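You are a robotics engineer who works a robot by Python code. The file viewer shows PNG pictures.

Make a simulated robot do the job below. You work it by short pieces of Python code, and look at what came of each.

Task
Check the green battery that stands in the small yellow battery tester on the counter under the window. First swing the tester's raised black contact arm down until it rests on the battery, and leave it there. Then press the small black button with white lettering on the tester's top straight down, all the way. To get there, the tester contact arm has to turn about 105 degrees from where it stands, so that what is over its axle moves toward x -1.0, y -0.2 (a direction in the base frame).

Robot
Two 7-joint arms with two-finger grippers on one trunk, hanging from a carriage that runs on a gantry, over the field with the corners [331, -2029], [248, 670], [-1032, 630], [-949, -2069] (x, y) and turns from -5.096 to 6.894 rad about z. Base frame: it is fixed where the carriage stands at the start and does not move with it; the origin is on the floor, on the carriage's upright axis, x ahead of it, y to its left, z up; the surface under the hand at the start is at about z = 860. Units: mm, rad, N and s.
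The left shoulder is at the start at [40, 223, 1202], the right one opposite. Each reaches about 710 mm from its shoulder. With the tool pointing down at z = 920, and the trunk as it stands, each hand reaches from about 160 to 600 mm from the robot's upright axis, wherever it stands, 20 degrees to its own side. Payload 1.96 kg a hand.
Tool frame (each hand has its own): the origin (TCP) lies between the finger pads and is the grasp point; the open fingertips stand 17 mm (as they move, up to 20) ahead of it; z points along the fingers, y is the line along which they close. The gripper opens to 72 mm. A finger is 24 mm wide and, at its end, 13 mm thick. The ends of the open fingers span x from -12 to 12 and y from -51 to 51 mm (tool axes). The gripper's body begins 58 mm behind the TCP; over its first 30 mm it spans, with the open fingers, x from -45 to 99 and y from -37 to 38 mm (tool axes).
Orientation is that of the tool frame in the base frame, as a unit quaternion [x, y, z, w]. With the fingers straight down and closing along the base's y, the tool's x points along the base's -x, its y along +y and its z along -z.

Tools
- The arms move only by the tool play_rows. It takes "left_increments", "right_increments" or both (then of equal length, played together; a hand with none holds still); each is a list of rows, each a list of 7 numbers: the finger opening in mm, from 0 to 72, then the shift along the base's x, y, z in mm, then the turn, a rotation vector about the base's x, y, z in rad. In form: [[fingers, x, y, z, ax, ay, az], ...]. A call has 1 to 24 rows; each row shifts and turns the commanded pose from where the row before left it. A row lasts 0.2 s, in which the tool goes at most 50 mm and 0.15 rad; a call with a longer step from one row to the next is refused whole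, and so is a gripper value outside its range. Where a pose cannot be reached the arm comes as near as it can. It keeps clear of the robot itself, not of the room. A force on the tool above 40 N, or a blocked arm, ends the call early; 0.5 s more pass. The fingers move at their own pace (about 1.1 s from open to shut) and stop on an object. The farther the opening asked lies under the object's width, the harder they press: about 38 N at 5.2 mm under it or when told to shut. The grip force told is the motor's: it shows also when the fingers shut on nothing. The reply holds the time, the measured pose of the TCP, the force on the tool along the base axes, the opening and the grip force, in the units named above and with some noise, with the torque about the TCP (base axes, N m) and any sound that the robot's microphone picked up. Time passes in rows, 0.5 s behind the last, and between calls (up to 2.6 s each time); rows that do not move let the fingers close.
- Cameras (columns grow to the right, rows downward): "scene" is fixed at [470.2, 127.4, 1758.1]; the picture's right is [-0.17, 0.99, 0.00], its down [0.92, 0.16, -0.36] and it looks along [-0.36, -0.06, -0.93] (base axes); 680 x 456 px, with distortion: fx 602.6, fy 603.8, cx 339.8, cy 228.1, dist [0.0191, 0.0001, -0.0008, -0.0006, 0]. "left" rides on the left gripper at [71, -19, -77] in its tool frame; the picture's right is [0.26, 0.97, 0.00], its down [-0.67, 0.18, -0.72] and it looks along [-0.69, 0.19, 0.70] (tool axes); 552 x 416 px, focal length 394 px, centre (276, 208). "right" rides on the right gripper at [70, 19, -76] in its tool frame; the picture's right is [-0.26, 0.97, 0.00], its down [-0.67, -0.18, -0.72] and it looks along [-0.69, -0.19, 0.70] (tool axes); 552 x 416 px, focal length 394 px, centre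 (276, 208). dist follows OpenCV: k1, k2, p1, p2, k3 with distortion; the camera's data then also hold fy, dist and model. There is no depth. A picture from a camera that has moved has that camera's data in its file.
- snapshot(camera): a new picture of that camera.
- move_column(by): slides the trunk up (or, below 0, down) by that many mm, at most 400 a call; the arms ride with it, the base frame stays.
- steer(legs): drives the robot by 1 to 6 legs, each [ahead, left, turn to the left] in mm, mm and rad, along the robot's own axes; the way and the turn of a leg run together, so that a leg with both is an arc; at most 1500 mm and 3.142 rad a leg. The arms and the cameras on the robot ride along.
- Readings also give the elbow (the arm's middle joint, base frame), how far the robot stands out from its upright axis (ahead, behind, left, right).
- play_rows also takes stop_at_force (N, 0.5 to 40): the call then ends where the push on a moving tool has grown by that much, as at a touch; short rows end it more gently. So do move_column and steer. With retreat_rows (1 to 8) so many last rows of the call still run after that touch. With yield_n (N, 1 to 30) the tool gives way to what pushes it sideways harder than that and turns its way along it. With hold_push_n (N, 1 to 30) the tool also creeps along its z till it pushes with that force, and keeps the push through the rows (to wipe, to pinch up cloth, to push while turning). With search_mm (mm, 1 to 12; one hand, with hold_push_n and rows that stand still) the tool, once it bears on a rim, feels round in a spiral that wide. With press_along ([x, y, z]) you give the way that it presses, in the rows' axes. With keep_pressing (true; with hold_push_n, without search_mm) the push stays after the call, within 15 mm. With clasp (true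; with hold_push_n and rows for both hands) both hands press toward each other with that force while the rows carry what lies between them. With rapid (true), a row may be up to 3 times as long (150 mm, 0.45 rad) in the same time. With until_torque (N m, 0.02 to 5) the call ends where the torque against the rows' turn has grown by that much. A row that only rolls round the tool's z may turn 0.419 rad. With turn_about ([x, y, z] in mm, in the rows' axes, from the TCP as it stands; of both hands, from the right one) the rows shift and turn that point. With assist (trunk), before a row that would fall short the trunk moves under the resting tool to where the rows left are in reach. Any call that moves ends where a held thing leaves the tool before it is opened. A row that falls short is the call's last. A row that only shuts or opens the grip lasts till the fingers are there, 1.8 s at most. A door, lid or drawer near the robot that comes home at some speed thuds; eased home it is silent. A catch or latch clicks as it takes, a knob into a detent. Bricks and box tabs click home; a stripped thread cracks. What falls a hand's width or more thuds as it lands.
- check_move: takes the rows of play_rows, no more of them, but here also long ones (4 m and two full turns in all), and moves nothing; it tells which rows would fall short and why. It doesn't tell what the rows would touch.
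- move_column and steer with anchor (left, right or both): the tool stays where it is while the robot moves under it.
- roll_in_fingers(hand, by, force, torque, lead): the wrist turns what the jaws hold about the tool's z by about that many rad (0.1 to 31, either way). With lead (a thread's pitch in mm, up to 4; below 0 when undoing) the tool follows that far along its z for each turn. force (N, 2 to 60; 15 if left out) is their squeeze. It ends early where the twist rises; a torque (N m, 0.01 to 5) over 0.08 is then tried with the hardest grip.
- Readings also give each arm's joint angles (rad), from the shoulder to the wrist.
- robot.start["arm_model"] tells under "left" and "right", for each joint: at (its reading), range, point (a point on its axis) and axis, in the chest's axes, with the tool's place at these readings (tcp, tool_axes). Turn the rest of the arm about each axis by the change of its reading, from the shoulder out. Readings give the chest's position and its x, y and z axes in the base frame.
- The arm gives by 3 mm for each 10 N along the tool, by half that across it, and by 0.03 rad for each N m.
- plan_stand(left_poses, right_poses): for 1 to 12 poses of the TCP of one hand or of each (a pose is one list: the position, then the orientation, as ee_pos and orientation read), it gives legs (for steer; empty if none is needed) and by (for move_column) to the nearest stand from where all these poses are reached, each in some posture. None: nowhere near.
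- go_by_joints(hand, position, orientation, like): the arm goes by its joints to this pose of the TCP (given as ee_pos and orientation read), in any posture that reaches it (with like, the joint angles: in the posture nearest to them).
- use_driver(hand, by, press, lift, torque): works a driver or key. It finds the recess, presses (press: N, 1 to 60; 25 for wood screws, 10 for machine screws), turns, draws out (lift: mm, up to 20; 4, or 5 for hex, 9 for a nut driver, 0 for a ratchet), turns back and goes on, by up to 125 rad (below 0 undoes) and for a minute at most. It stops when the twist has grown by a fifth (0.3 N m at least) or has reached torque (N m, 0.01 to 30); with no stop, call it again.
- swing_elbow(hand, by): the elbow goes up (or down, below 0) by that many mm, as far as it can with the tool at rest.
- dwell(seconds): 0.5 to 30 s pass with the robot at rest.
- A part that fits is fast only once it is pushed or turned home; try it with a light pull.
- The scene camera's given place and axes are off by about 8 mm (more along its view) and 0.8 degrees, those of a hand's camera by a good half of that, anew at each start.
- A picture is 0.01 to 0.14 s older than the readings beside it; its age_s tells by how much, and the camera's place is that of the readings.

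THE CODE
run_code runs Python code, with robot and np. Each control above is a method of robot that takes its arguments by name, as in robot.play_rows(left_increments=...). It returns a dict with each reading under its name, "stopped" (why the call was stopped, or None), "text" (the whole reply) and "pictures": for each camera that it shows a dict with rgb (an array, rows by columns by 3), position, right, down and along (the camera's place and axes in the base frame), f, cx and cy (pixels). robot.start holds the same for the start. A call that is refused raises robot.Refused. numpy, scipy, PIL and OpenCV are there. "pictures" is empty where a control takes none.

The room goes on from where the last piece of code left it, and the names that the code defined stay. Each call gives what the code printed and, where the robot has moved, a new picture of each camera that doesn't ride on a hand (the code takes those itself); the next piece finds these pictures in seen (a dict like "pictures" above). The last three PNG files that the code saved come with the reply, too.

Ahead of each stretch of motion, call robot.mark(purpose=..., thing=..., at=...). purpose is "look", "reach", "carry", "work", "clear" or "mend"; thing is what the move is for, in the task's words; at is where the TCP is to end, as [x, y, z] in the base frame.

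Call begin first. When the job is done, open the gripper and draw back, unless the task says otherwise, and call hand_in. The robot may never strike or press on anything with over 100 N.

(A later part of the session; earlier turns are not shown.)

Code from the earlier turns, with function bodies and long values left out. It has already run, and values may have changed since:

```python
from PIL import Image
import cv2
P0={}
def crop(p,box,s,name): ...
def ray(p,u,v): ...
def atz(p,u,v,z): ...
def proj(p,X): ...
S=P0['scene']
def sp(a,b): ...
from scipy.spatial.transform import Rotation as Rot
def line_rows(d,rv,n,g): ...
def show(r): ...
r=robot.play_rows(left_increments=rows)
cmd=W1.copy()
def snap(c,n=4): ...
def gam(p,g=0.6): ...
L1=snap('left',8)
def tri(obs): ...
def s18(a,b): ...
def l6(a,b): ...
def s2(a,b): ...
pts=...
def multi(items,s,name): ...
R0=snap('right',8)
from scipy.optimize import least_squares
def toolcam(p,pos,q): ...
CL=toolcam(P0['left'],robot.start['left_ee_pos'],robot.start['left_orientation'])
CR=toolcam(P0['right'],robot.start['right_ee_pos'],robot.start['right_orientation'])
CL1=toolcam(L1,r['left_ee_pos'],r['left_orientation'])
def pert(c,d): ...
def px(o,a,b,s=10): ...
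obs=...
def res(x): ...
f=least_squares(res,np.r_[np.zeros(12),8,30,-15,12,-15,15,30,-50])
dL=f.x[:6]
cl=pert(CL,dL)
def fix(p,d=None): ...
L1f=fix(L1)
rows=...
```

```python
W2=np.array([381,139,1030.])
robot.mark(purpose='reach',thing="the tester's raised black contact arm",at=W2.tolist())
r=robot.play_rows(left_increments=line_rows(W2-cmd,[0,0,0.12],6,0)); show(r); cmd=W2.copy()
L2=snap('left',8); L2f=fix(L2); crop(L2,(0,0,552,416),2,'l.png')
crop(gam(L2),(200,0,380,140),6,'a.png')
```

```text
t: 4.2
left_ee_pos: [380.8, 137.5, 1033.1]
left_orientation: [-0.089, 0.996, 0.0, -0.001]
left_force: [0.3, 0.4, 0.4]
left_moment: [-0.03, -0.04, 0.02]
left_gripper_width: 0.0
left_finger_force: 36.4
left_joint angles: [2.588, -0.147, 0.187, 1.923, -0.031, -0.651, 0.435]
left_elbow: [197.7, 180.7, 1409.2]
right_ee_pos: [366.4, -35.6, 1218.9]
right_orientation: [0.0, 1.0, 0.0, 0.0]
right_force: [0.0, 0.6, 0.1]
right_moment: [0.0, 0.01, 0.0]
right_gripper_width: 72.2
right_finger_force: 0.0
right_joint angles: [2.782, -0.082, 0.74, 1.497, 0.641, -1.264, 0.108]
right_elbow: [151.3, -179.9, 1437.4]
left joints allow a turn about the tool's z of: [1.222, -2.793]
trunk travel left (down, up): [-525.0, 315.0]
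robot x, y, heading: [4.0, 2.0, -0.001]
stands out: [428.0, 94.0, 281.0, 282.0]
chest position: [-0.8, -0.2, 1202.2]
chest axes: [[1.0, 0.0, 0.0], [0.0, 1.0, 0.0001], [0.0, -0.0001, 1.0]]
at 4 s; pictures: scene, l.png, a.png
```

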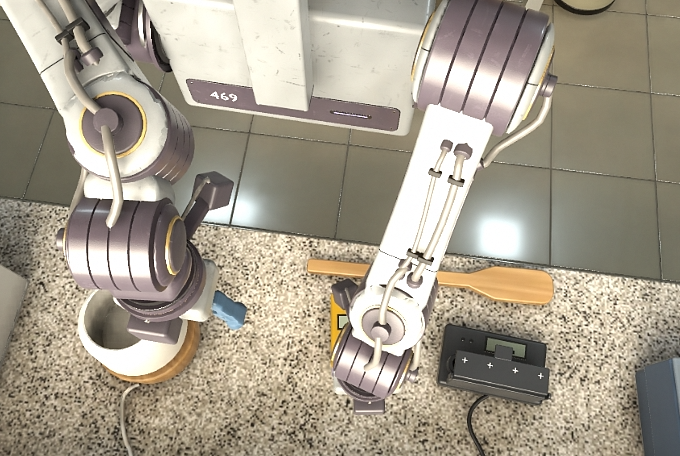

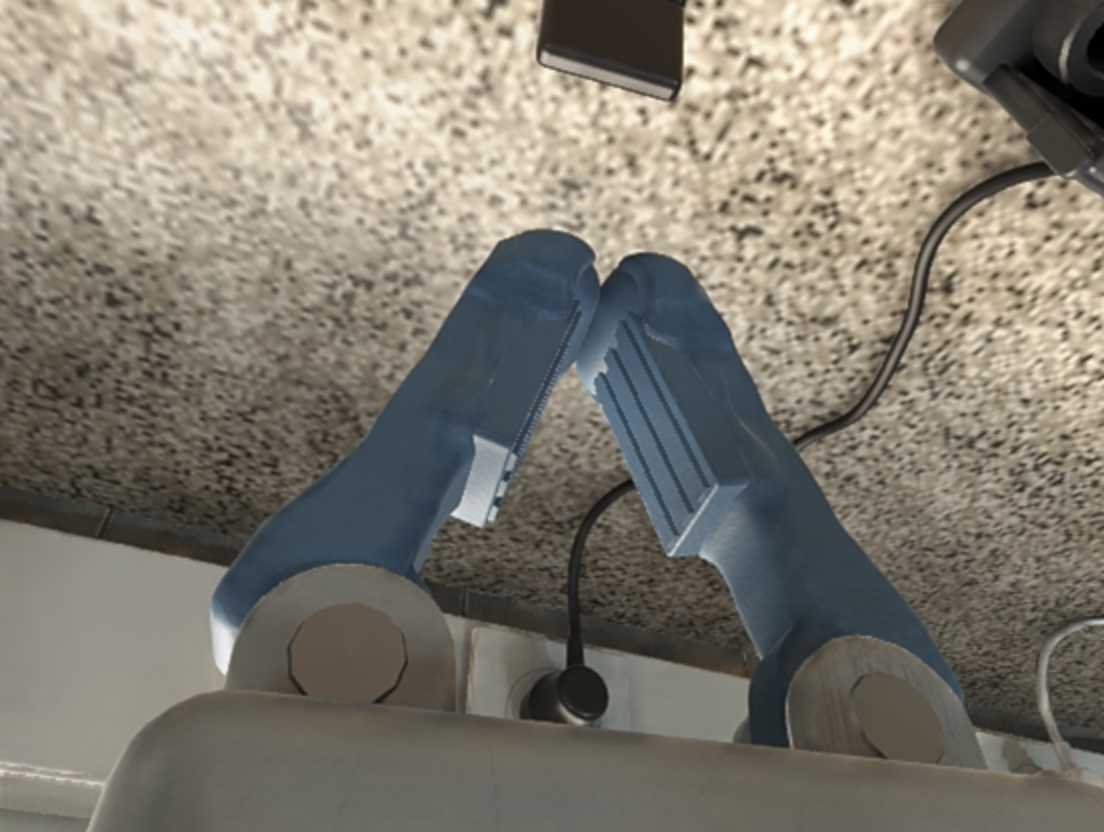

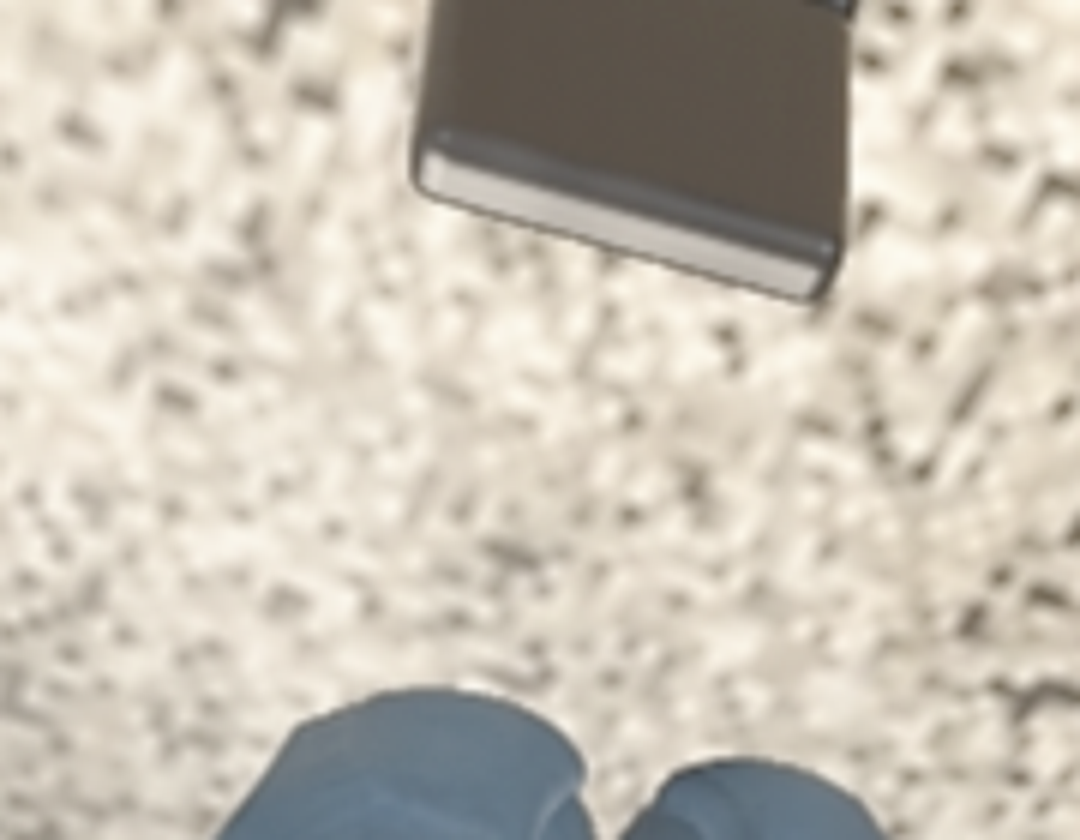

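```python
def m6(a,b): return (200+a/6-0.5,b/6-0.5)
print(L2['position'],L2f['position'],L1f['position'])
rr=robot.snapshot(camera='left'); print({k:v for k,v in rr.items() if k.startswith('left')})
tR,e=tri([(L1f,l6(121,1032)),(L2f,m6(418,140))]);print(tR,e)
tL,e=tri([(L1f,l6(403,1060)),(L2f,m6(842,258))]);print(tL,e)
print(np.linalg.norm(tL-tR),np.arctan2(-(tL-tR)[0],(tL-tR)[1]))
print(atz(L2f,*m6(412,188),tR[2]),atz(L2f,*m6(820,305),tL[2]))
# counter height by matching speckle between L1 and L2, and scene
def ortho(p,z,x0,x1,y0,y1,s=0.5):
    xs,ys=np.meshgrid(np.arange(x0,x1,s),np.arange(y0,y1,s),indexing='ij')
    X=np.stack([xs,ys,np.full_like(xs,z)],-1).reshape(-1,3)
    uv=proj(p,X).astype(np.float32)
    g=cv2.remap(cv2.cvtColor(p['rgb'],cv2.COLOR_RGB2GRAY).astype(np.float32),uv[0].reshape(xs.shape),uv[1].reshape(xs.shape),cv2.INTER_LINEAR)
    return cv2.GaussianBlur(g,(0,0),1.5)-cv2.GaussianBlur(g,(0,0),10)
def match(pa,pb,z,box,m=20):
    a=ortho(pa,z,*box); b=ortho(pb,z,box[0]-m,box[1]+m,box[2]-m,box[3]+m)
    c=cv2.matchTemplate(b,a,cv2.TM_CCOEFF_NORMED); i,j=np.unravel_index(c.argmax(),c.shape)
    return round(float(c.max()),2),i*0.5-m,j*0.5-m
for z in [850,855,860,865,870]:
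    print(z,match(L1f,L2f,z,(440,490,20,90)),match(S,L1f,z,(370,430,20,80),30),match(S,L1f,z,(340,400,185,235),30),match(S,L2f,z,(390,440,180,240),30))
```

```text
[ 313.5  106.6 1109.7] [ 320.19  105.1  1105.92] [ 218.08  152.39 1132.77]
{}
[360.99 122.76 986.99] [array([0.12, 0.21, 0.07]), array([-0.12, -0.21, -0.07])]
[357.3  144.75 986.52] [array([0.06, 0.1 , 0.05]), array([-0.06, -0.1 , -0.05])]
22.30589172669703 0.1659936888983941
[363.34 123.67 986.99] [359.93 145.14 986.52]
850 (0.46, np.float64(-4.0), np.float64(3.5)) (0.87, np.float64(18.5), np.float64(-2.0)) (0.35, np.float64(19.5), np.float64(-0.5)) (0.94, np.float64(16.0), np.float64(2.5))
855 (0.52, np.float64(-2.5), np.float64(3.0)) (0.87, np.float64(14.5), np.float64(-1.0)) (0.34, np.float64(16.0), np.float64(-1.0)) (0.95, np.float64(13.5), np.float64(1.0))
860 (0.6, np.float64(-1.0), np.float64(2.0)) (0.84, np.float64(10.5), np.float64(0.5)) (0.34, np.float64(12.5), np.float64(-1.5)) (0.91, np.float64(11.0), np.float64(-0.5))
865 (0.69, np.float64(1.0), np.float64(1.5)) (0.79, np.float64(7.0), np.float64(2.0)) (0.32, np.float64(9.0), np.float64(-2.0)) (0.86, np.float64(9.0), np.float64(-2.5))
870 (0.77, np.float64(2.5), np.float64(0.5)) (0.71, np.float64(3.0), np.float64(3.5)) (0.3, np.float64(5.5), np.float64(-3.0)) (0.79, np.float64(6.5), np.float64(-4.0))
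at 4 s; pictures: none, as the robot has not moved
```

```python
Sf=pert(S,np.array([9.2,-0.3,0,0,0,0]))
yaw=0.18; U=np.array([np.cos(yaw),np.sin(yaw),0]); Wv=np.array([-np.sin(yaw),np.cos(yaw),0]); Z=np.array([0,0,1.])
B,_=tri([(Sf,pts['bat'][0]),(L1f,pts['bat'][1])]); O=np.array([B[0],B[1],0])
def tf(X): return np.array([(X-O)@U,(X-O)@Wv,X[2]])
for k,(a,b) in pts.items():
    X,e=tri([(Sf,a),(L1f,b)]); print(k,X,e[0],tf(X))
print('tip',tf(tR),tf(tL))
def atw(p,uv,w):
    o,d=ray(p,*uv); return o+d*(w-(o-O)@Wv)/(d@Wv)
def atu(p,uv,u):
    o,d=ray(p,*uv); return o+d*(u-(o-O)@U)/(d@U)
w0,w1=tf(tR)[1],tf(tL)[1]
for n,a,b in [('tip',(121,1032),(403,1060)),('crease',(160,848),(432,872)),('armfoot',(228,530),(485,562)),('posttop front',(247,482),(495,513)),('postfoot',None,(562,280))]:
    print(n,None if a is None else tf(atw(L1f,l6(*a),w0)),tf(atw(L1f,l6(*b),w1)))
for u in [20,22,24,26,28,30]:
    print(u,'ear bottom',tf(atu(L1f,l6(243,405),u)),'ear top front',tf(atu(L1f,l6(197,525),u)),'back',tf(atu(L1f,l6(200,572),u)),'axle',tf(atu(L1f,l6(235,525),u)))
for a in [(250,510),(250,560),(250,640)]: print([tf(atz(Sf,*s18(*a),z)) for z in (920,935)])
for z in [884,888,892]: print('btn',atz(Sf,*sp(427,240),z),tf(atz(Sf,*sp(427,240),z)),tf(atz(Sf,*sp(337,200),z)),tf(atz(Sf,*sp(516,283),z)))
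```

```text
bat [317.78 126.1  936.25] [ 0.13  0.7  -0.03] [  0.     0.   936.25]
sock [317.23 125.8  902.77] [ 0.05  0.28 -0.01] [ -0.59  -0.2  902.77]
tipR [360.6  122.69 987.6 ] [ 0.02  0.09 -0.  ] [ 41.52 -11.03 987.6 ]
tipL [356.93 144.32 987.52] [0.02 0.31 0.  ] [ 41.78  10.92 987.52]
padR [348.49 123.14 967.48] [ 0.07  0.39 -0.01] [ 29.69  -8.41 967.48]
padL [345.51 139.46 967.52] [-0.02 -0.23  0.  ] [ 29.67   8.18 967.52]
earR [346.56 116.24 938.  ] [ 0.03  0.14 -0.01] [ 26.55 -14.85 938.  ]
earL [341.6 144.1 937.5] [-0.02 -0.19 -0.  ] [ 26.66  13.44 937.5 ]
cornR [355.67  93.88 881.89] [ 0.14  0.5  -0.04] [ 31.51 -38.49 881.89]
cornL [342.25 168.93 882.42] [ 0.02 -0.67 -0.03] [ 31.75  37.76 882.42]
plus1 [324.4  267.63 943.72] [ 0.94 -1.68 -0.47] [ 31.85 138.06 943.72]
plus2 [326.09 301.2  942.68] [ 1.24 -1.7  -0.6 ] [ 39.52 170.79 942.68]
plus3 [327.37 334.73 942.78] [ 1.7  -1.9  -0.81] [ 46.79 203.54 942.78]
plus4 [328.43 367.77 942.37] [ 1.94 -1.83 -0.91] [ 53.75 235.86 942.37]
tip [ 41.91 -11.03 986.99] [ 42.22  11.27 986.52]
tip [ 41.29 -11.03 987.42] [ 41.76  11.27 986.88]
crease [ 34.69 -11.03 971.59] [ 34.44  11.27 971.19]
armfoot [ 22.32 -11.03 941.47] [ 22.95  11.27 940.53]
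posttop front [ 21.84 -11.03 933.79] [ 21.5   11.27 934.43]
postfoot None [ 20.31  11.27 888.42]
20 ear bottom [ 20.  -13.5 923.4] ear top front [ 20.   -12.6  945.11] back [ 20.   -10.63 952.45] axle [ 20.    -9.55 944.36]
22 ear bottom [ 22.   -14.51 919.71] ear top front [ 22.   -13.59 941.8 ] back [ 22.   -11.59 949.26] axle [ 22.   -10.49 941.04]
24 ear bottom [ 24.   -15.52 916.01] ear top front [ 24.   -14.58 938.49] back [ 24.   -12.55 946.08] axle [ 24.   -11.42 937.71]
26 ear bottom [ 26.   -16.53 912.32] ear top front [ 26.   -15.58 935.18] back [ 26.   -13.51 942.9 ] axle [ 26.   -12.36 934.39]
28 ear bottom [ 28.   -17.54 908.63] ear top front [ 28.   -16.57 931.87] back [ 28.   -14.47 939.72] axle [ 28.   -13.3  931.07]
30 ear bottom [ 30.   -18.55 904.93] ear top front [ 30.   -17.56 928.56] back [ 30.   -15.43 936.54] axle [ 30.   -14.24 927.74]
[array([ 16.76, -14.6 , 920.  ]), array([ 19.31, -14.84, 935.  ])]
[array([ 20.56, -14.66, 920.  ]), array([ 23.04, -14.9 , 935.  ])]
[array([ 26.6 , -14.75, 920.  ]), array([ 28.97, -14.99, 935.  ])]
btn [253.54 114.27 884.  ] [-65.32  -0.14 884.  ] [-72.25 -14.9  884.  ] [-57.92  14.37 884.  ]
btn [254.57 114.33 888.  ] [-64.29  -0.26 888.  ] [-71.19 -14.96 888.  ] [-56.93  14.18 888.  ]
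btn [255.61 114.39 892.  ] [-63.26  -0.39 892.  ] [-70.13 -15.02 892.  ] [-55.94  13.98 892.  ]
at 4 s; pictures: none, as the robot has not moved
```

```python
H=np.array([26.,940.])
def P(u,z,w=0): return O+u*U+w*Wv+z*Z
def arc(th,H=H):
    t=np.radians(th); rho=np.interp(th,[0,90],[32,42.5])
    c=H+rho*np.array([-np.cos(t),np.sin(t)])+14.5*np.array([np.sin(t),np.cos(t)])
    return P(c[0],c[1]+6)
def brief(r): print('stopped',r['stopped'],'t',r['t'],'pos',r['left_ee_pos'],tf(np.array(r['left_ee_pos'])),'F',r['left_force'],r['left_orientation'],[l for l in r['text'].split('\n') if 'sound' in l or 'mean' in l or 'heard' in l])
def through(ps,g=0,**k):
    global cmd
    ps=np.array([cmd]+list(ps)); rows=[[g,*map(float,d),0,0,0] for d in np.diff(ps,axis=0)]
    r=robot.play_rows(left_increments=rows,**k); cmd=ps[-1].copy(); return r
print(tf(cmd))
A0=P(61,988.5)
robot.mark(purpose='reach',thing="the tester's raised black contact arm",at=A0.tolist())
r=through([P(65,1022),P(65,1009),P(64.5,997),P(63.5,991),A0]); brief(r)
L3=snap('left'); crop(L3,(0,0,552,416),2,'a.png')
if r['stopped'] is None and np.linalg.norm(r['left_force'])<3:
    ps=[P(u,988.5) for u in (57,53,49,45)]+[arc(t) for t in np.arange(90,49,-5)]
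    robot.mark(purpose='work',thing="swing the black contact arm down onto the battery",at=arc(0).tolist())
    r=through(ps,stop_at_force=5); brief(r)
    L4=snap('left'); crop(L4,(0,0,552,416),2,'b.png')
```

```text
[  64.51    1.37 1030.  ]
stopped None t 5.6 pos [375.5, 136.1, 988.9] [ 58.58  -0.5  988.9 ] F [0.1, -0.1, 0.0] [-0.09, 0.996, 0.001, 0.0] []
stopped None t 8.6 pos [329.5, 128.7, 985.4] [ 12.     0.46 985.4 ] F [0.4, 0.0, 0.2] [-0.089, 0.996, 0.001, 0.0] []
at 9 s; pictures: scene, a.png, b.png
```

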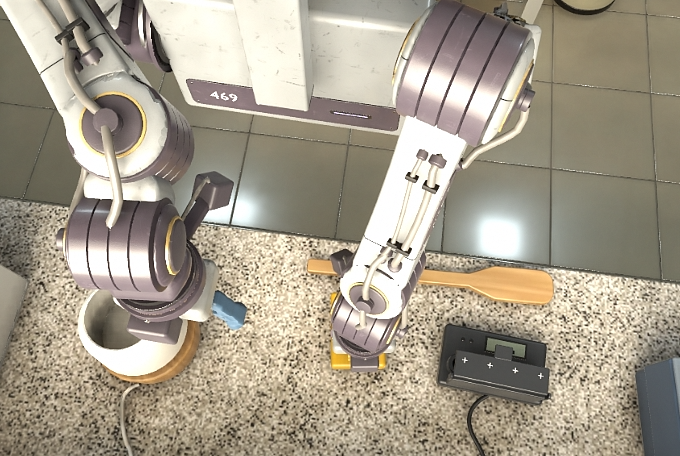

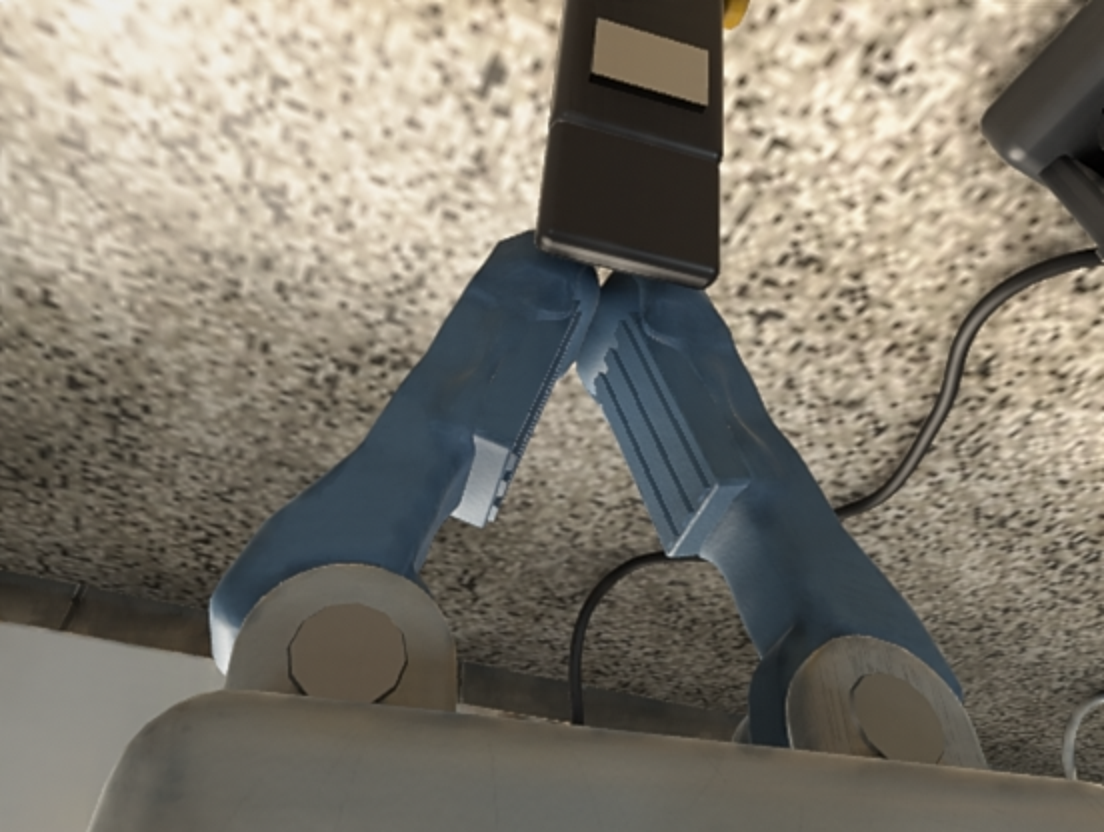

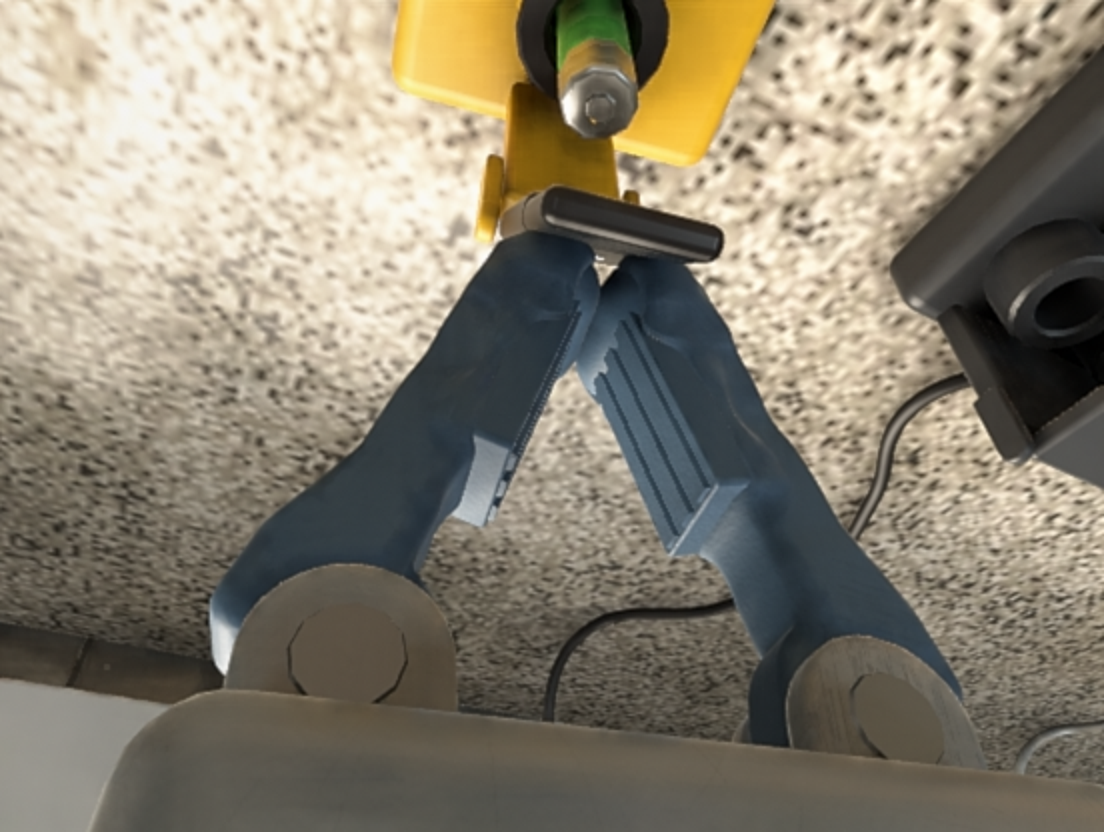

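```python
L4f=fix(L4)
b4,e=tri([(L1f,pts['bat'][1]),(L4f,s2(599,107))]); print(tf(b4),e, (proj(L4f,B)+0.5)*2)
print((proj(L4f,P(31.5,882,-38.5))+0.5)*2,(proj(L4f,P(31.7,882,37.8))+0.5)*2)
if np.linalg.norm((proj(L4f,B)+0.5)*2-[599,107])<20:
    ps=[arc(t) for t in np.arange(45,9,-5)]+[arc(t) for t in (7.5,5,2.5,0)]
    ps+=[ps[-1]-Z*k for k in (1.3,2.6,3.9,5.2,6.5)]
    print([tf(p) for p in ps])
    r=through(ps,stop_at_force=3); show(r); brief(r)
    L5=snap('left'); crop(L5,(0,0,552,416),2,'b.png')
```

```text
[  1.48   0.07 933.51] [array([-0.05, -0.02, -0.02]), array([0.05, 0.02, 0.02])] [602.12 106.11]
[386.3   88.59] [700.35 169.39]
[array([  9.91,   0.  , 982.59]), array([  7.23,   0.  , 980.68]), array([  4.76,  -0.  , 978.57]), array([  2.51,  -0.  , 976.31]), array([  0.48,  -0.  , 973.9 ]), array([ -1.3 ,   0.  , 971.37]), array([ -2.85,   0.  , 968.74]), array([ -4.14,  -0.  , 966.04]), array([ -4.7 ,   0.  , 964.67]), array([ -5.2 ,   0.  , 963.28]), array([ -5.63,  -0.  , 961.89]), array([ -6. ,  -0. , 960.5]), array([ -6. ,  -0. , 959.2]), array([ -6. ,  -0. , 957.9]), array([ -6. ,  -0. , 956.6]), array([ -6. ,  -0. , 955.3]), array([ -6.,  -0., 954.])]
t: 12.2
left_ee_pos: [311.1, 124.3, 959.5]
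left_orientation: [-0.09, 0.996, 0.001, 0.0]
left_force: [-0.3, -0.7, 0.6]
left_moment: [-0.03, 0.01, 0.01]
left_gripper_width: 0.0
left_finger_force: 33.0
left_joint angles: [2.48, -0.176, 0.305, 2.176, 0.054, -0.288, 0.513]
left_elbow: [216.6, 169.1, 1387.5]
right_ee_pos: [366.5, -35.7, 1218.8]
right_orientation: [0.0, 1.0, 0.0, 0.0]
right_force: [-0.1, 0.2, -0.1]
right_moment: [-0.02, -0.03, -0.02]
right_gripper_width: 72.2
right_finger_force: 0.1
right_joint angles: [2.782, -0.082, 0.74, 1.497, 0.641, -1.264, 0.108]
right_elbow: [150.4, -184.5, 1434.1]
left joints allow a turn about the tool's z of: [1.396, -2.618]
trunk travel left (down, up): [-525.0, 315.0]
robot x, y, heading: [4.0, 2.0, -0.001]
stands out: [411.0, 94.0, 282.0, 282.0]
chest position: [-0.8, -0.3, 1202.3]
chest axes: [[1.0, 0.0, 0.0], [0.0, 1.0, 0.0], [0.0, 0.0, 1.0]]
stopped in row 15 (left hand): the force on the tool changed by as much as was asked; the commanded pose now lies on the row's line, as far along as the tool got
stopped stopped in row 15 (left hand): the force on the tool changed by as much as was asked; the commanded pose now lies on the row's line, as far along as the tool got t 12.2 pos [311.1, 124.3, 959.5] [ -6.89  -0.58 959.5 ] F [-0.3, -0.7, 0.6] [-0.09, 0.996, 0.001, 0.0] []
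at 12 s; pictures: scene, b.png
```

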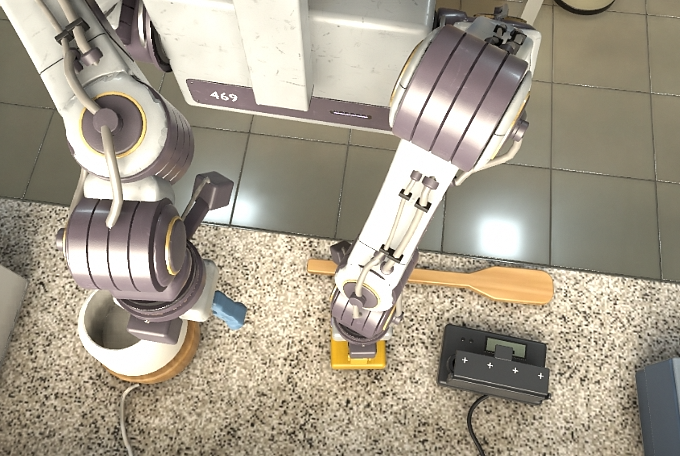

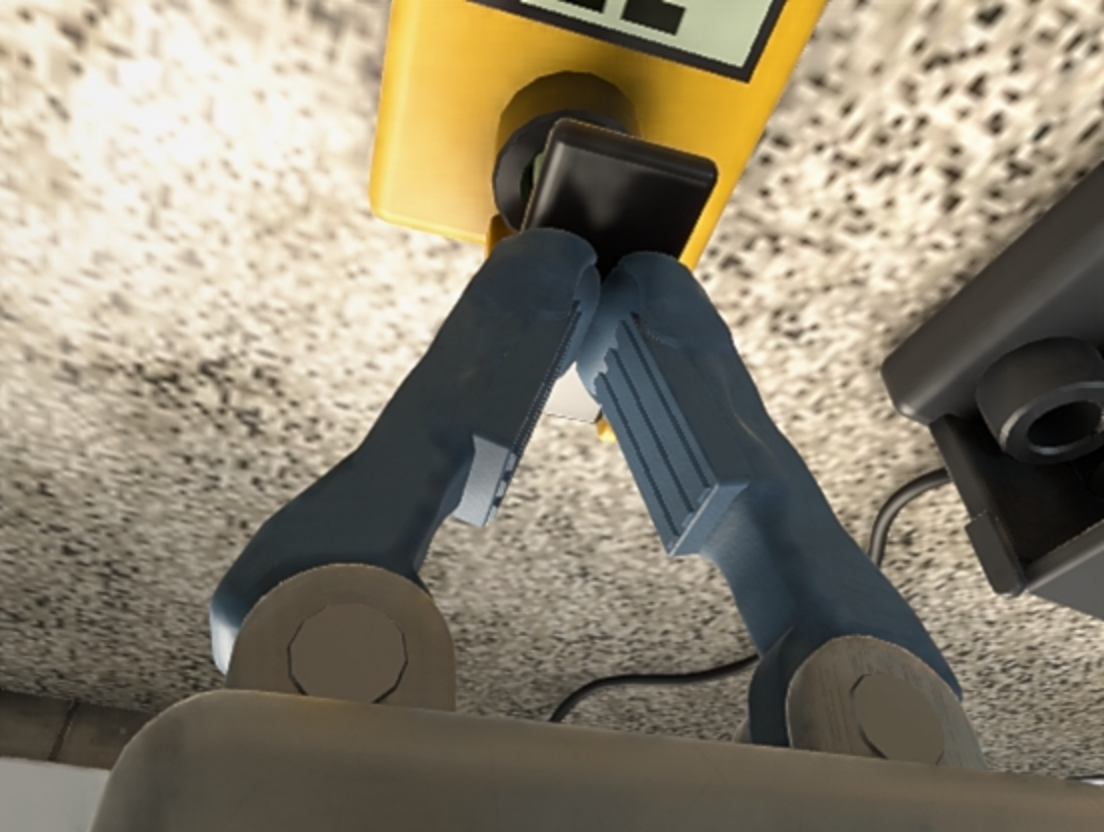

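```python
cmd=P(-6.3,959.2,-0.2)
Bt=P(-63.5,928)
robot.mark(purpose='reach',thing="the small black TEST button",at=Bt.tolist())
r=through([P(-7,965),P(-15,971),P(-30,972),P(-46,968),P(-58,957),P(-63,943),P(-63.5,933),Bt]); brief(r)
L6=snap('left',8); L6f=fix(L6); crop(L6,(0,0,552,416),2,'b.png'); crop(gam(L6),(200,20,380,160),6,'a.png')
```

```text
stopped None t 14.2 pos [255.9, 113.4, 929.7] [-63.15  -1.42 929.7 ] F [0.3, 0.4, -0.5] [-0.09, 0.996, 0.0, -0.001] []
at 14 s; pictures: scene, b.png, a.png
```

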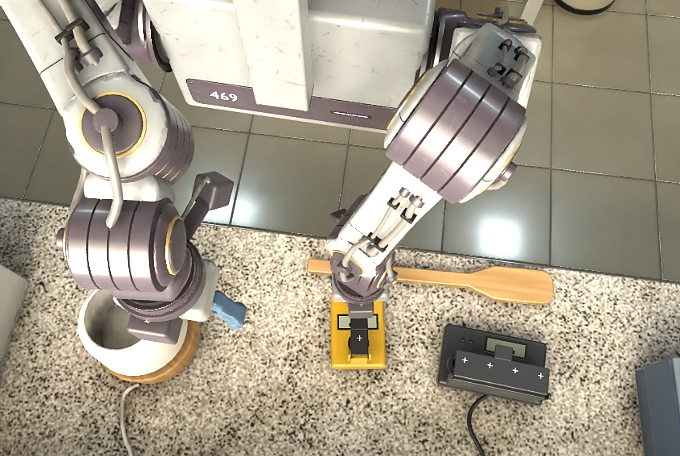

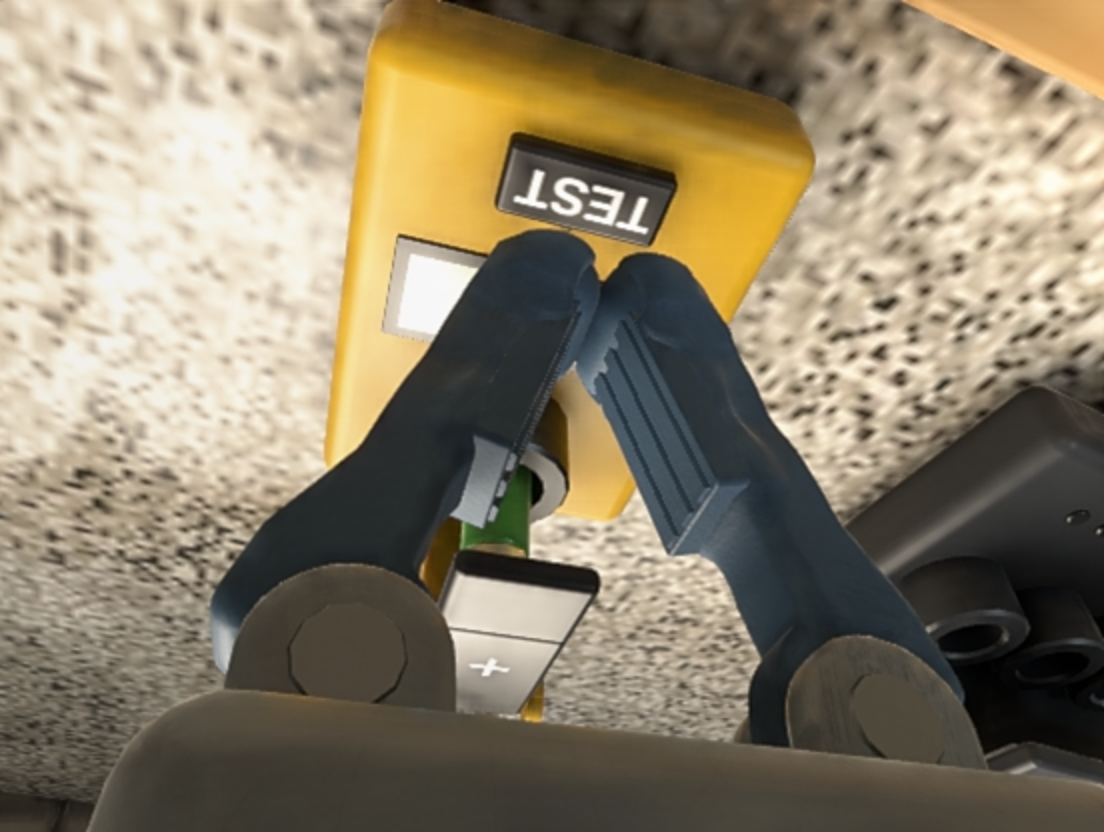

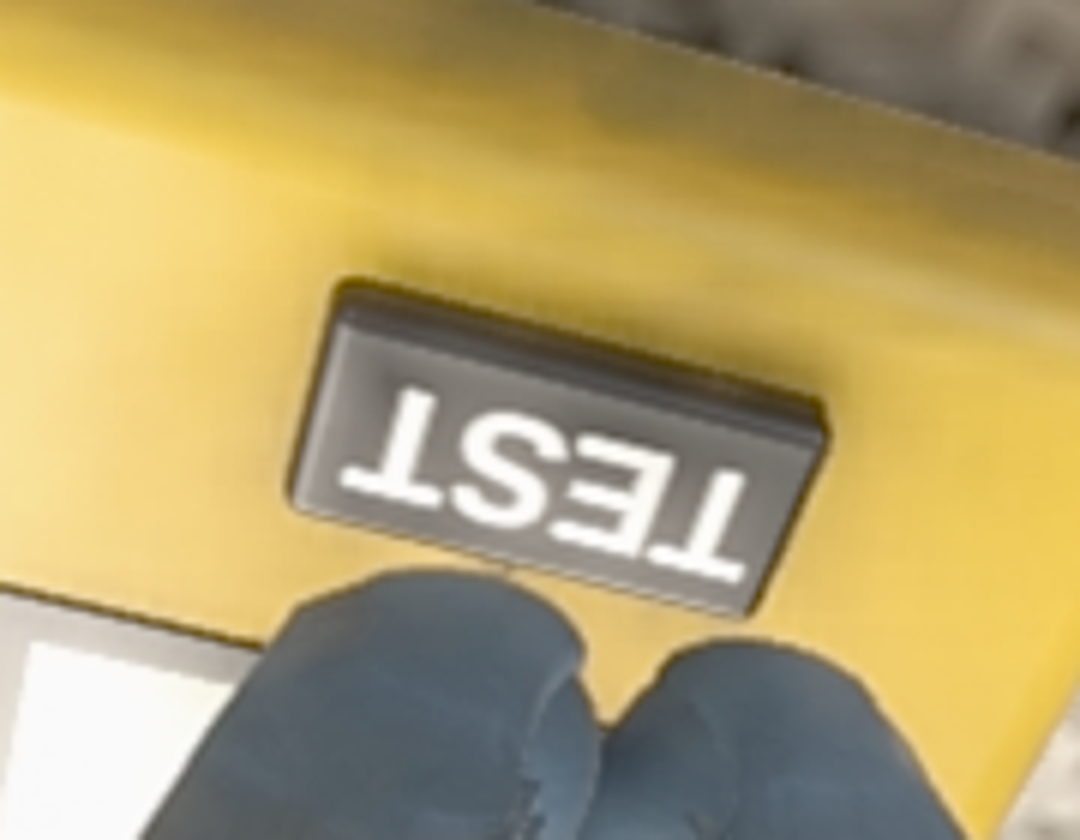

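```python
cs=[((337,200),(330,312)),((516,200),(835,440)),((516,282),(752,620)),((337,282),(283,505))]
Xs=[]
for a,b in cs:
    X,e=tri([(Sf,sp(*a)),(L6f,m6(*b))]); print(tf(X),e[0],tf(X-e[1])); Xs.append(X-e[1])
print('mid',tf(np.mean(Xs,0)))
for z in (886,889,892): 
    q=[tf(atz(L6f,*m6(*b),z)) for a,b in cs]; print(z,np.mean(q,0),q)
print('foot',tf(atu(L6f,m6(340,275),tf(Xs[0])[0])),tf(atu(L6f,m6(822,400),tf(Xs[1])[0])))
L5f=fix(L5)
for a,b in [((553,135),(455,571)),((718,175),(599,596))]:
    X,e=tri([(L5f,s2(*a)),(L6f,s2(*b))]); print('arm tip',tf(X),e[0])
X,e=tri([(L5f,s2(372,215)),(L6f,s2(327,468))]); print('corner',tf(X),e[0])
print('tcp now',tf(L6['position']-Rot.from_quat(r['left_orientation']).as_matrix()@CL['position']))
print(robot.check_move(left_increments=[[0,0,0,-15,0,0,0]]*2)['text'])
```

```text
[-73.22 -14.84 880.35] [-0.    0.01  0.  ] [-73.22 -14.82 880.35]
[-73.03  14.55 879.26] [ 0.22 -0.39 -0.06] [-72.87  14.12 879.2 ]
[-59.79  14.5  876.85] [ 0.11 -0.21 -0.03] [-59.72  14.27 876.82]
[-60.07 -14.86 877.33] [-0.04  0.14  0.  ] [-60.08 -14.71 877.34]
mid [-66.47  -0.29 878.43]
886 [-70.27  -1.72 886.  ] [array([-75.74, -15.21, 886.  ]), array([-75.9 ,  12.08, 886.  ]), array([-64.68,  11.55, 886.  ]), array([-64.76, -15.3 , 886.  ])]
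889 [-71.75  -2.27 889.  ] [array([-77.08, -15.42, 889.  ]), array([-77.24,  11.17, 889.  ]), array([-66.3 ,  10.66, 889.  ]), array([-66.38, -15.51, 889.  ])]
892 [-73.23  -2.82 892.  ] [array([-78.42, -15.63, 892.  ]), array([-78.57,  10.27, 892.  ]), array([-67.93,   9.77, 892.  ]), array([-68.  , -15.71, 892.  ])]
foot [-73.22 -14.42 875.54] [-72.87  13.91 874.53]
arm tip [-24.44 -10.63 936.  ] [-0.02  0.08  0.01]
arm tip [-25.38  12.15 937.43] [-0.05  0.16  0.05]
corner [ 35.93 -38.27 871.5 ] [ 0.02 -0.18  0.01]
tcp now [-62.91  -0.82 928.56]
every row is in reach
at 14 s; pictures: scene
```

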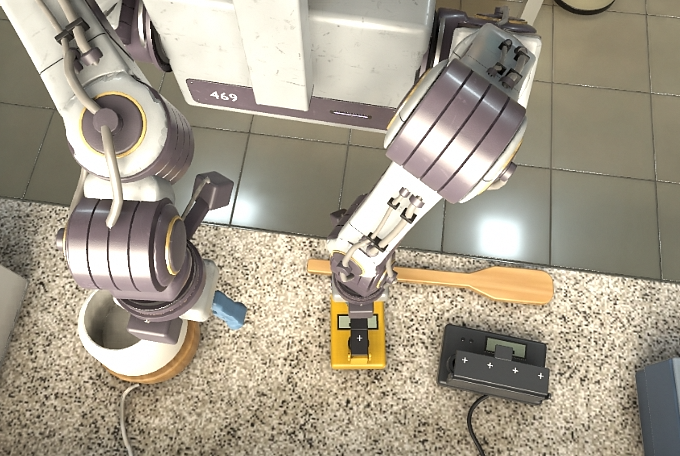

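```python
for z in (872,876,878,880,882,884,888):
    print(z,tf(atz(L5f,*s2(748,82),z))[:2],tf(atz(L6f,*s2(383,331),z))[:2],tf(atz(Sf,*sp(615,492),z))[:2],tf(atz(Sf,*sp(245,494),z))[:2])
for z in [852,856,860,864]:
    print(z,match(L5f,L6f,z,(330,380,20,70)),match(L5f,L4f,z,(350,400,20,70)),match(Sf,L6f,z,(250,300,20,65)),match(Sf,L6f,z,(330,380,20,70)))
```

```text
872 [-15.6   33.56] [-13.9  -29.57] [-25.67  30.31] [-25.97 -30.58]
876 [-16.96  32.15] [-17.37 -29.38] [-24.83  30.05] [-25.13 -30.57]
878 [-17.64  31.45] [-19.11 -29.28] [-24.41  29.92] [-24.72 -30.57]
880 [-18.32  30.74] [-20.85 -29.19] [-24.    29.78] [-24.3  -30.56]
882 [-19.    30.03] [-22.59 -29.09] [-23.58  29.65] [-23.88 -30.55]
884 [-19.68  29.33] [-24.33 -29.  ] [-23.16  29.52] [-23.46 -30.55]
888 [-21.05  27.92] [-27.81 -28.81] [-22.33  29.26] [-22.63 -30.54]
852 (0.19, np.float64(-8.0), np.float64(2.0)) (0.19, np.float64(-0.5), np.float64(0.5)) (0.37, np.float64(6.0), np.float64(2.0)) (0.89, np.float64(6.5), np.float64(1.0))
856 (0.22, np.float64(-10.5), np.float64(3.5)) (0.2, np.float64(0.0), np.float64(0.5)) (0.35, np.float64(2.5), np.float64(2.5)) (0.88, np.float64(2.0), np.float64(2.0))
860 (0.22, np.float64(-12.5), np.float64(4.0)) (0.21, np.float64(1.0), np.float64(0.5)) (0.33, np.float64(-0.5), np.float64(3.0)) (0.82, np.float64(-3.0), np.float64(2.5))
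864 (0.19, np.float64(-15.0), np.float64(4.5)) (0.24, np.float64(1.5), np.float64(0.5)) (0.29, np.float64(-3.5), np.float64(3.5)) (0.7, np.float64(-8.0), np.float64(3.5))
at 14 s; pictures: none, as the robot has not moved
```

```python
B2=P(-67.5,909)
robot.mark(purpose='reach',thing="the small black TEST button",at=B2.tolist())
r=through([P(-65,923),P(-66.5,917),P(-67.3,912),B2]); brief(r)
L7=snap('left',8); L7f=fix(L7); crop(L7,(0,0,552,416),2,'b.png'); crop(gam(L7),(200,70,380,210),6,'a.png')
print('tcp now',tf(L7['position']-Rot.from_quat(r['left_orientation']).as_matrix()@CL['position']))
```

```text
stopped None t 15.3 pos [251.6, 112.5, 907.2] [-67.54  -1.53 907.2 ] F [-0.6, -0.6, 0.1] [-0.09, 0.996, 0.001, 0.0] []
tcp now [-67.42  -0.13 909.15]
at 15 s; pictures: scene, b.png, a.png
```

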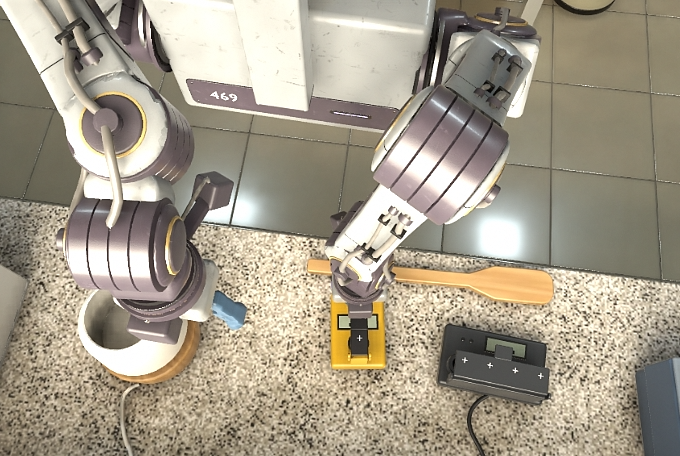

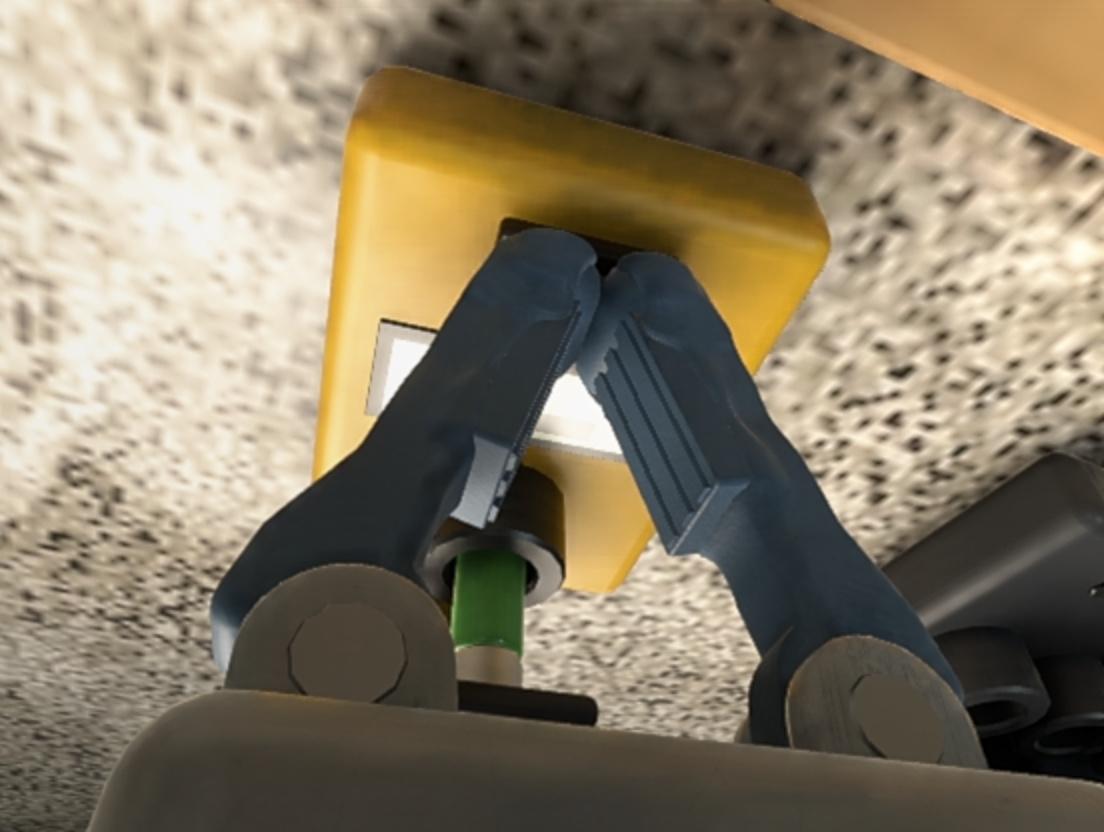

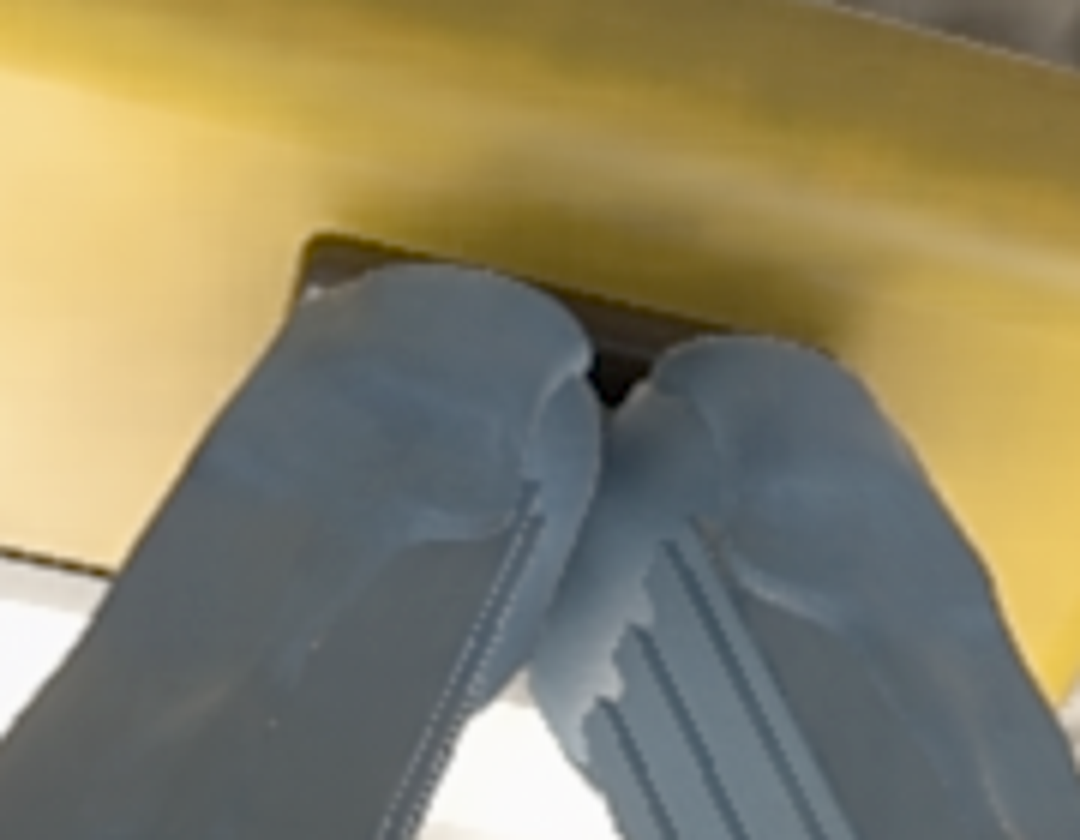

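```python
def n6(a,b): return (200+a/6-0.5,70+b/6-0.5)
X,e=tri([(L6f,m6(340,275)),(L7f,n6(312,230))]); print(tf(X),e[0])
robot.mark(purpose='work',thing="press the small black TEST button all the way down",at=P(-67.5,895).tolist())
zs=[907,905,903.5]+list(np.arange(902.3,885,-1.2))
r=through([P(-67.5,z) for z in zs],stop_at_force=11); show(r); brief(r); print(zs)
L8=snap('left',4); crop(L8,(0,0,552,416),2,'b.png'); crop(gam(L8),(200,70,380,210),6,'a.png')
crop(snap('scene',4),(310,275,410,385),8,'c.png')
```

```text
[-89.24 -16.48 912.65] [-0.17  0.5   0.  ]
t: 17.6
left_ee_pos: [251.2, 113.8, 903.7]
left_orientation: [-0.089, 0.996, 0.001, 0.0]
left_force: [0.4, -0.7, 2.8]
left_moment: [0.01, -0.04, -0.03]
left_gripper_width: 0.0
left_finger_force: 33.2
left_joint angles: [2.246, -0.145, 0.466, 2.297, 0.272, 0.024, 0.595]
left_elbow: [255.9, 171.5, 1341.6]
right_ee_pos: [366.5, -35.6, 1218.9]
right_orientation: [0.0, 1.0, 0.0, 0.0]
right_force: [0.6, 0.2, 0.9]
right_moment: [-0.02, 0.0, 0.0]
right_gripper_width: 72.2
right_finger_force: 0.1
right_joint angles: [2.782, -0.082, 0.74, 1.497, 0.641, -1.264, 0.108]
right_elbow: [150.4, -184.5, 1434.1]
left joints allow a turn about the tool's z of: [2.793, -2.443]
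trunk travel left (down, up): [-525.0, 315.0]
robot x, y, heading: [4.0, 2.0, -0.001]
stands out: [411.0, 94.0, 280.0, 282.0]
chest position: [-0.7, -0.3, 1202.2]
chest axes: [[1.0, 0.0, 0.0001], [0.0, 1.0, 0.0], [-0.0001, 0.0, 1.0]]
heard: click
stopped in row 9 (left hand): the force on the tool changed by as much as was asked; the commanded pose now lies on the row's line, as far along as the tool got
stopped stopped in row 9 (left hand): the force on the tool changed by as much as was asked; the commanded pose now lies on the row's line, as far along as the tool got t 17.6 pos [251.2, 113.8, 903.7] [-67.7   -0.18 903.7 ] F [0.4, -0.7, 2.8] [-0.089, 0.996, 0.001, 0.0] ['heard: click']
[907, 905, 903.5, np.float64(902.3), np.float64(901.0999999999999), np.float64(899.8999999999999), np.float64(898.6999999999998), np.float64(897.4999999999998), np.float64(896.2999999999997), np.float64(895.0999999999997), np.float64(893.8999999999996), np.float64(892.6999999999996), np.float64(891.4999999999995), np.float64(890.2999999999995), np.float64(889.0999999999995), np.float64(887.8999999999994), np.float64(886.6999999999994), np.float64(885.4999999999993)]
at 18 s; pictures: scene, b.png, a.png, c.png
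```

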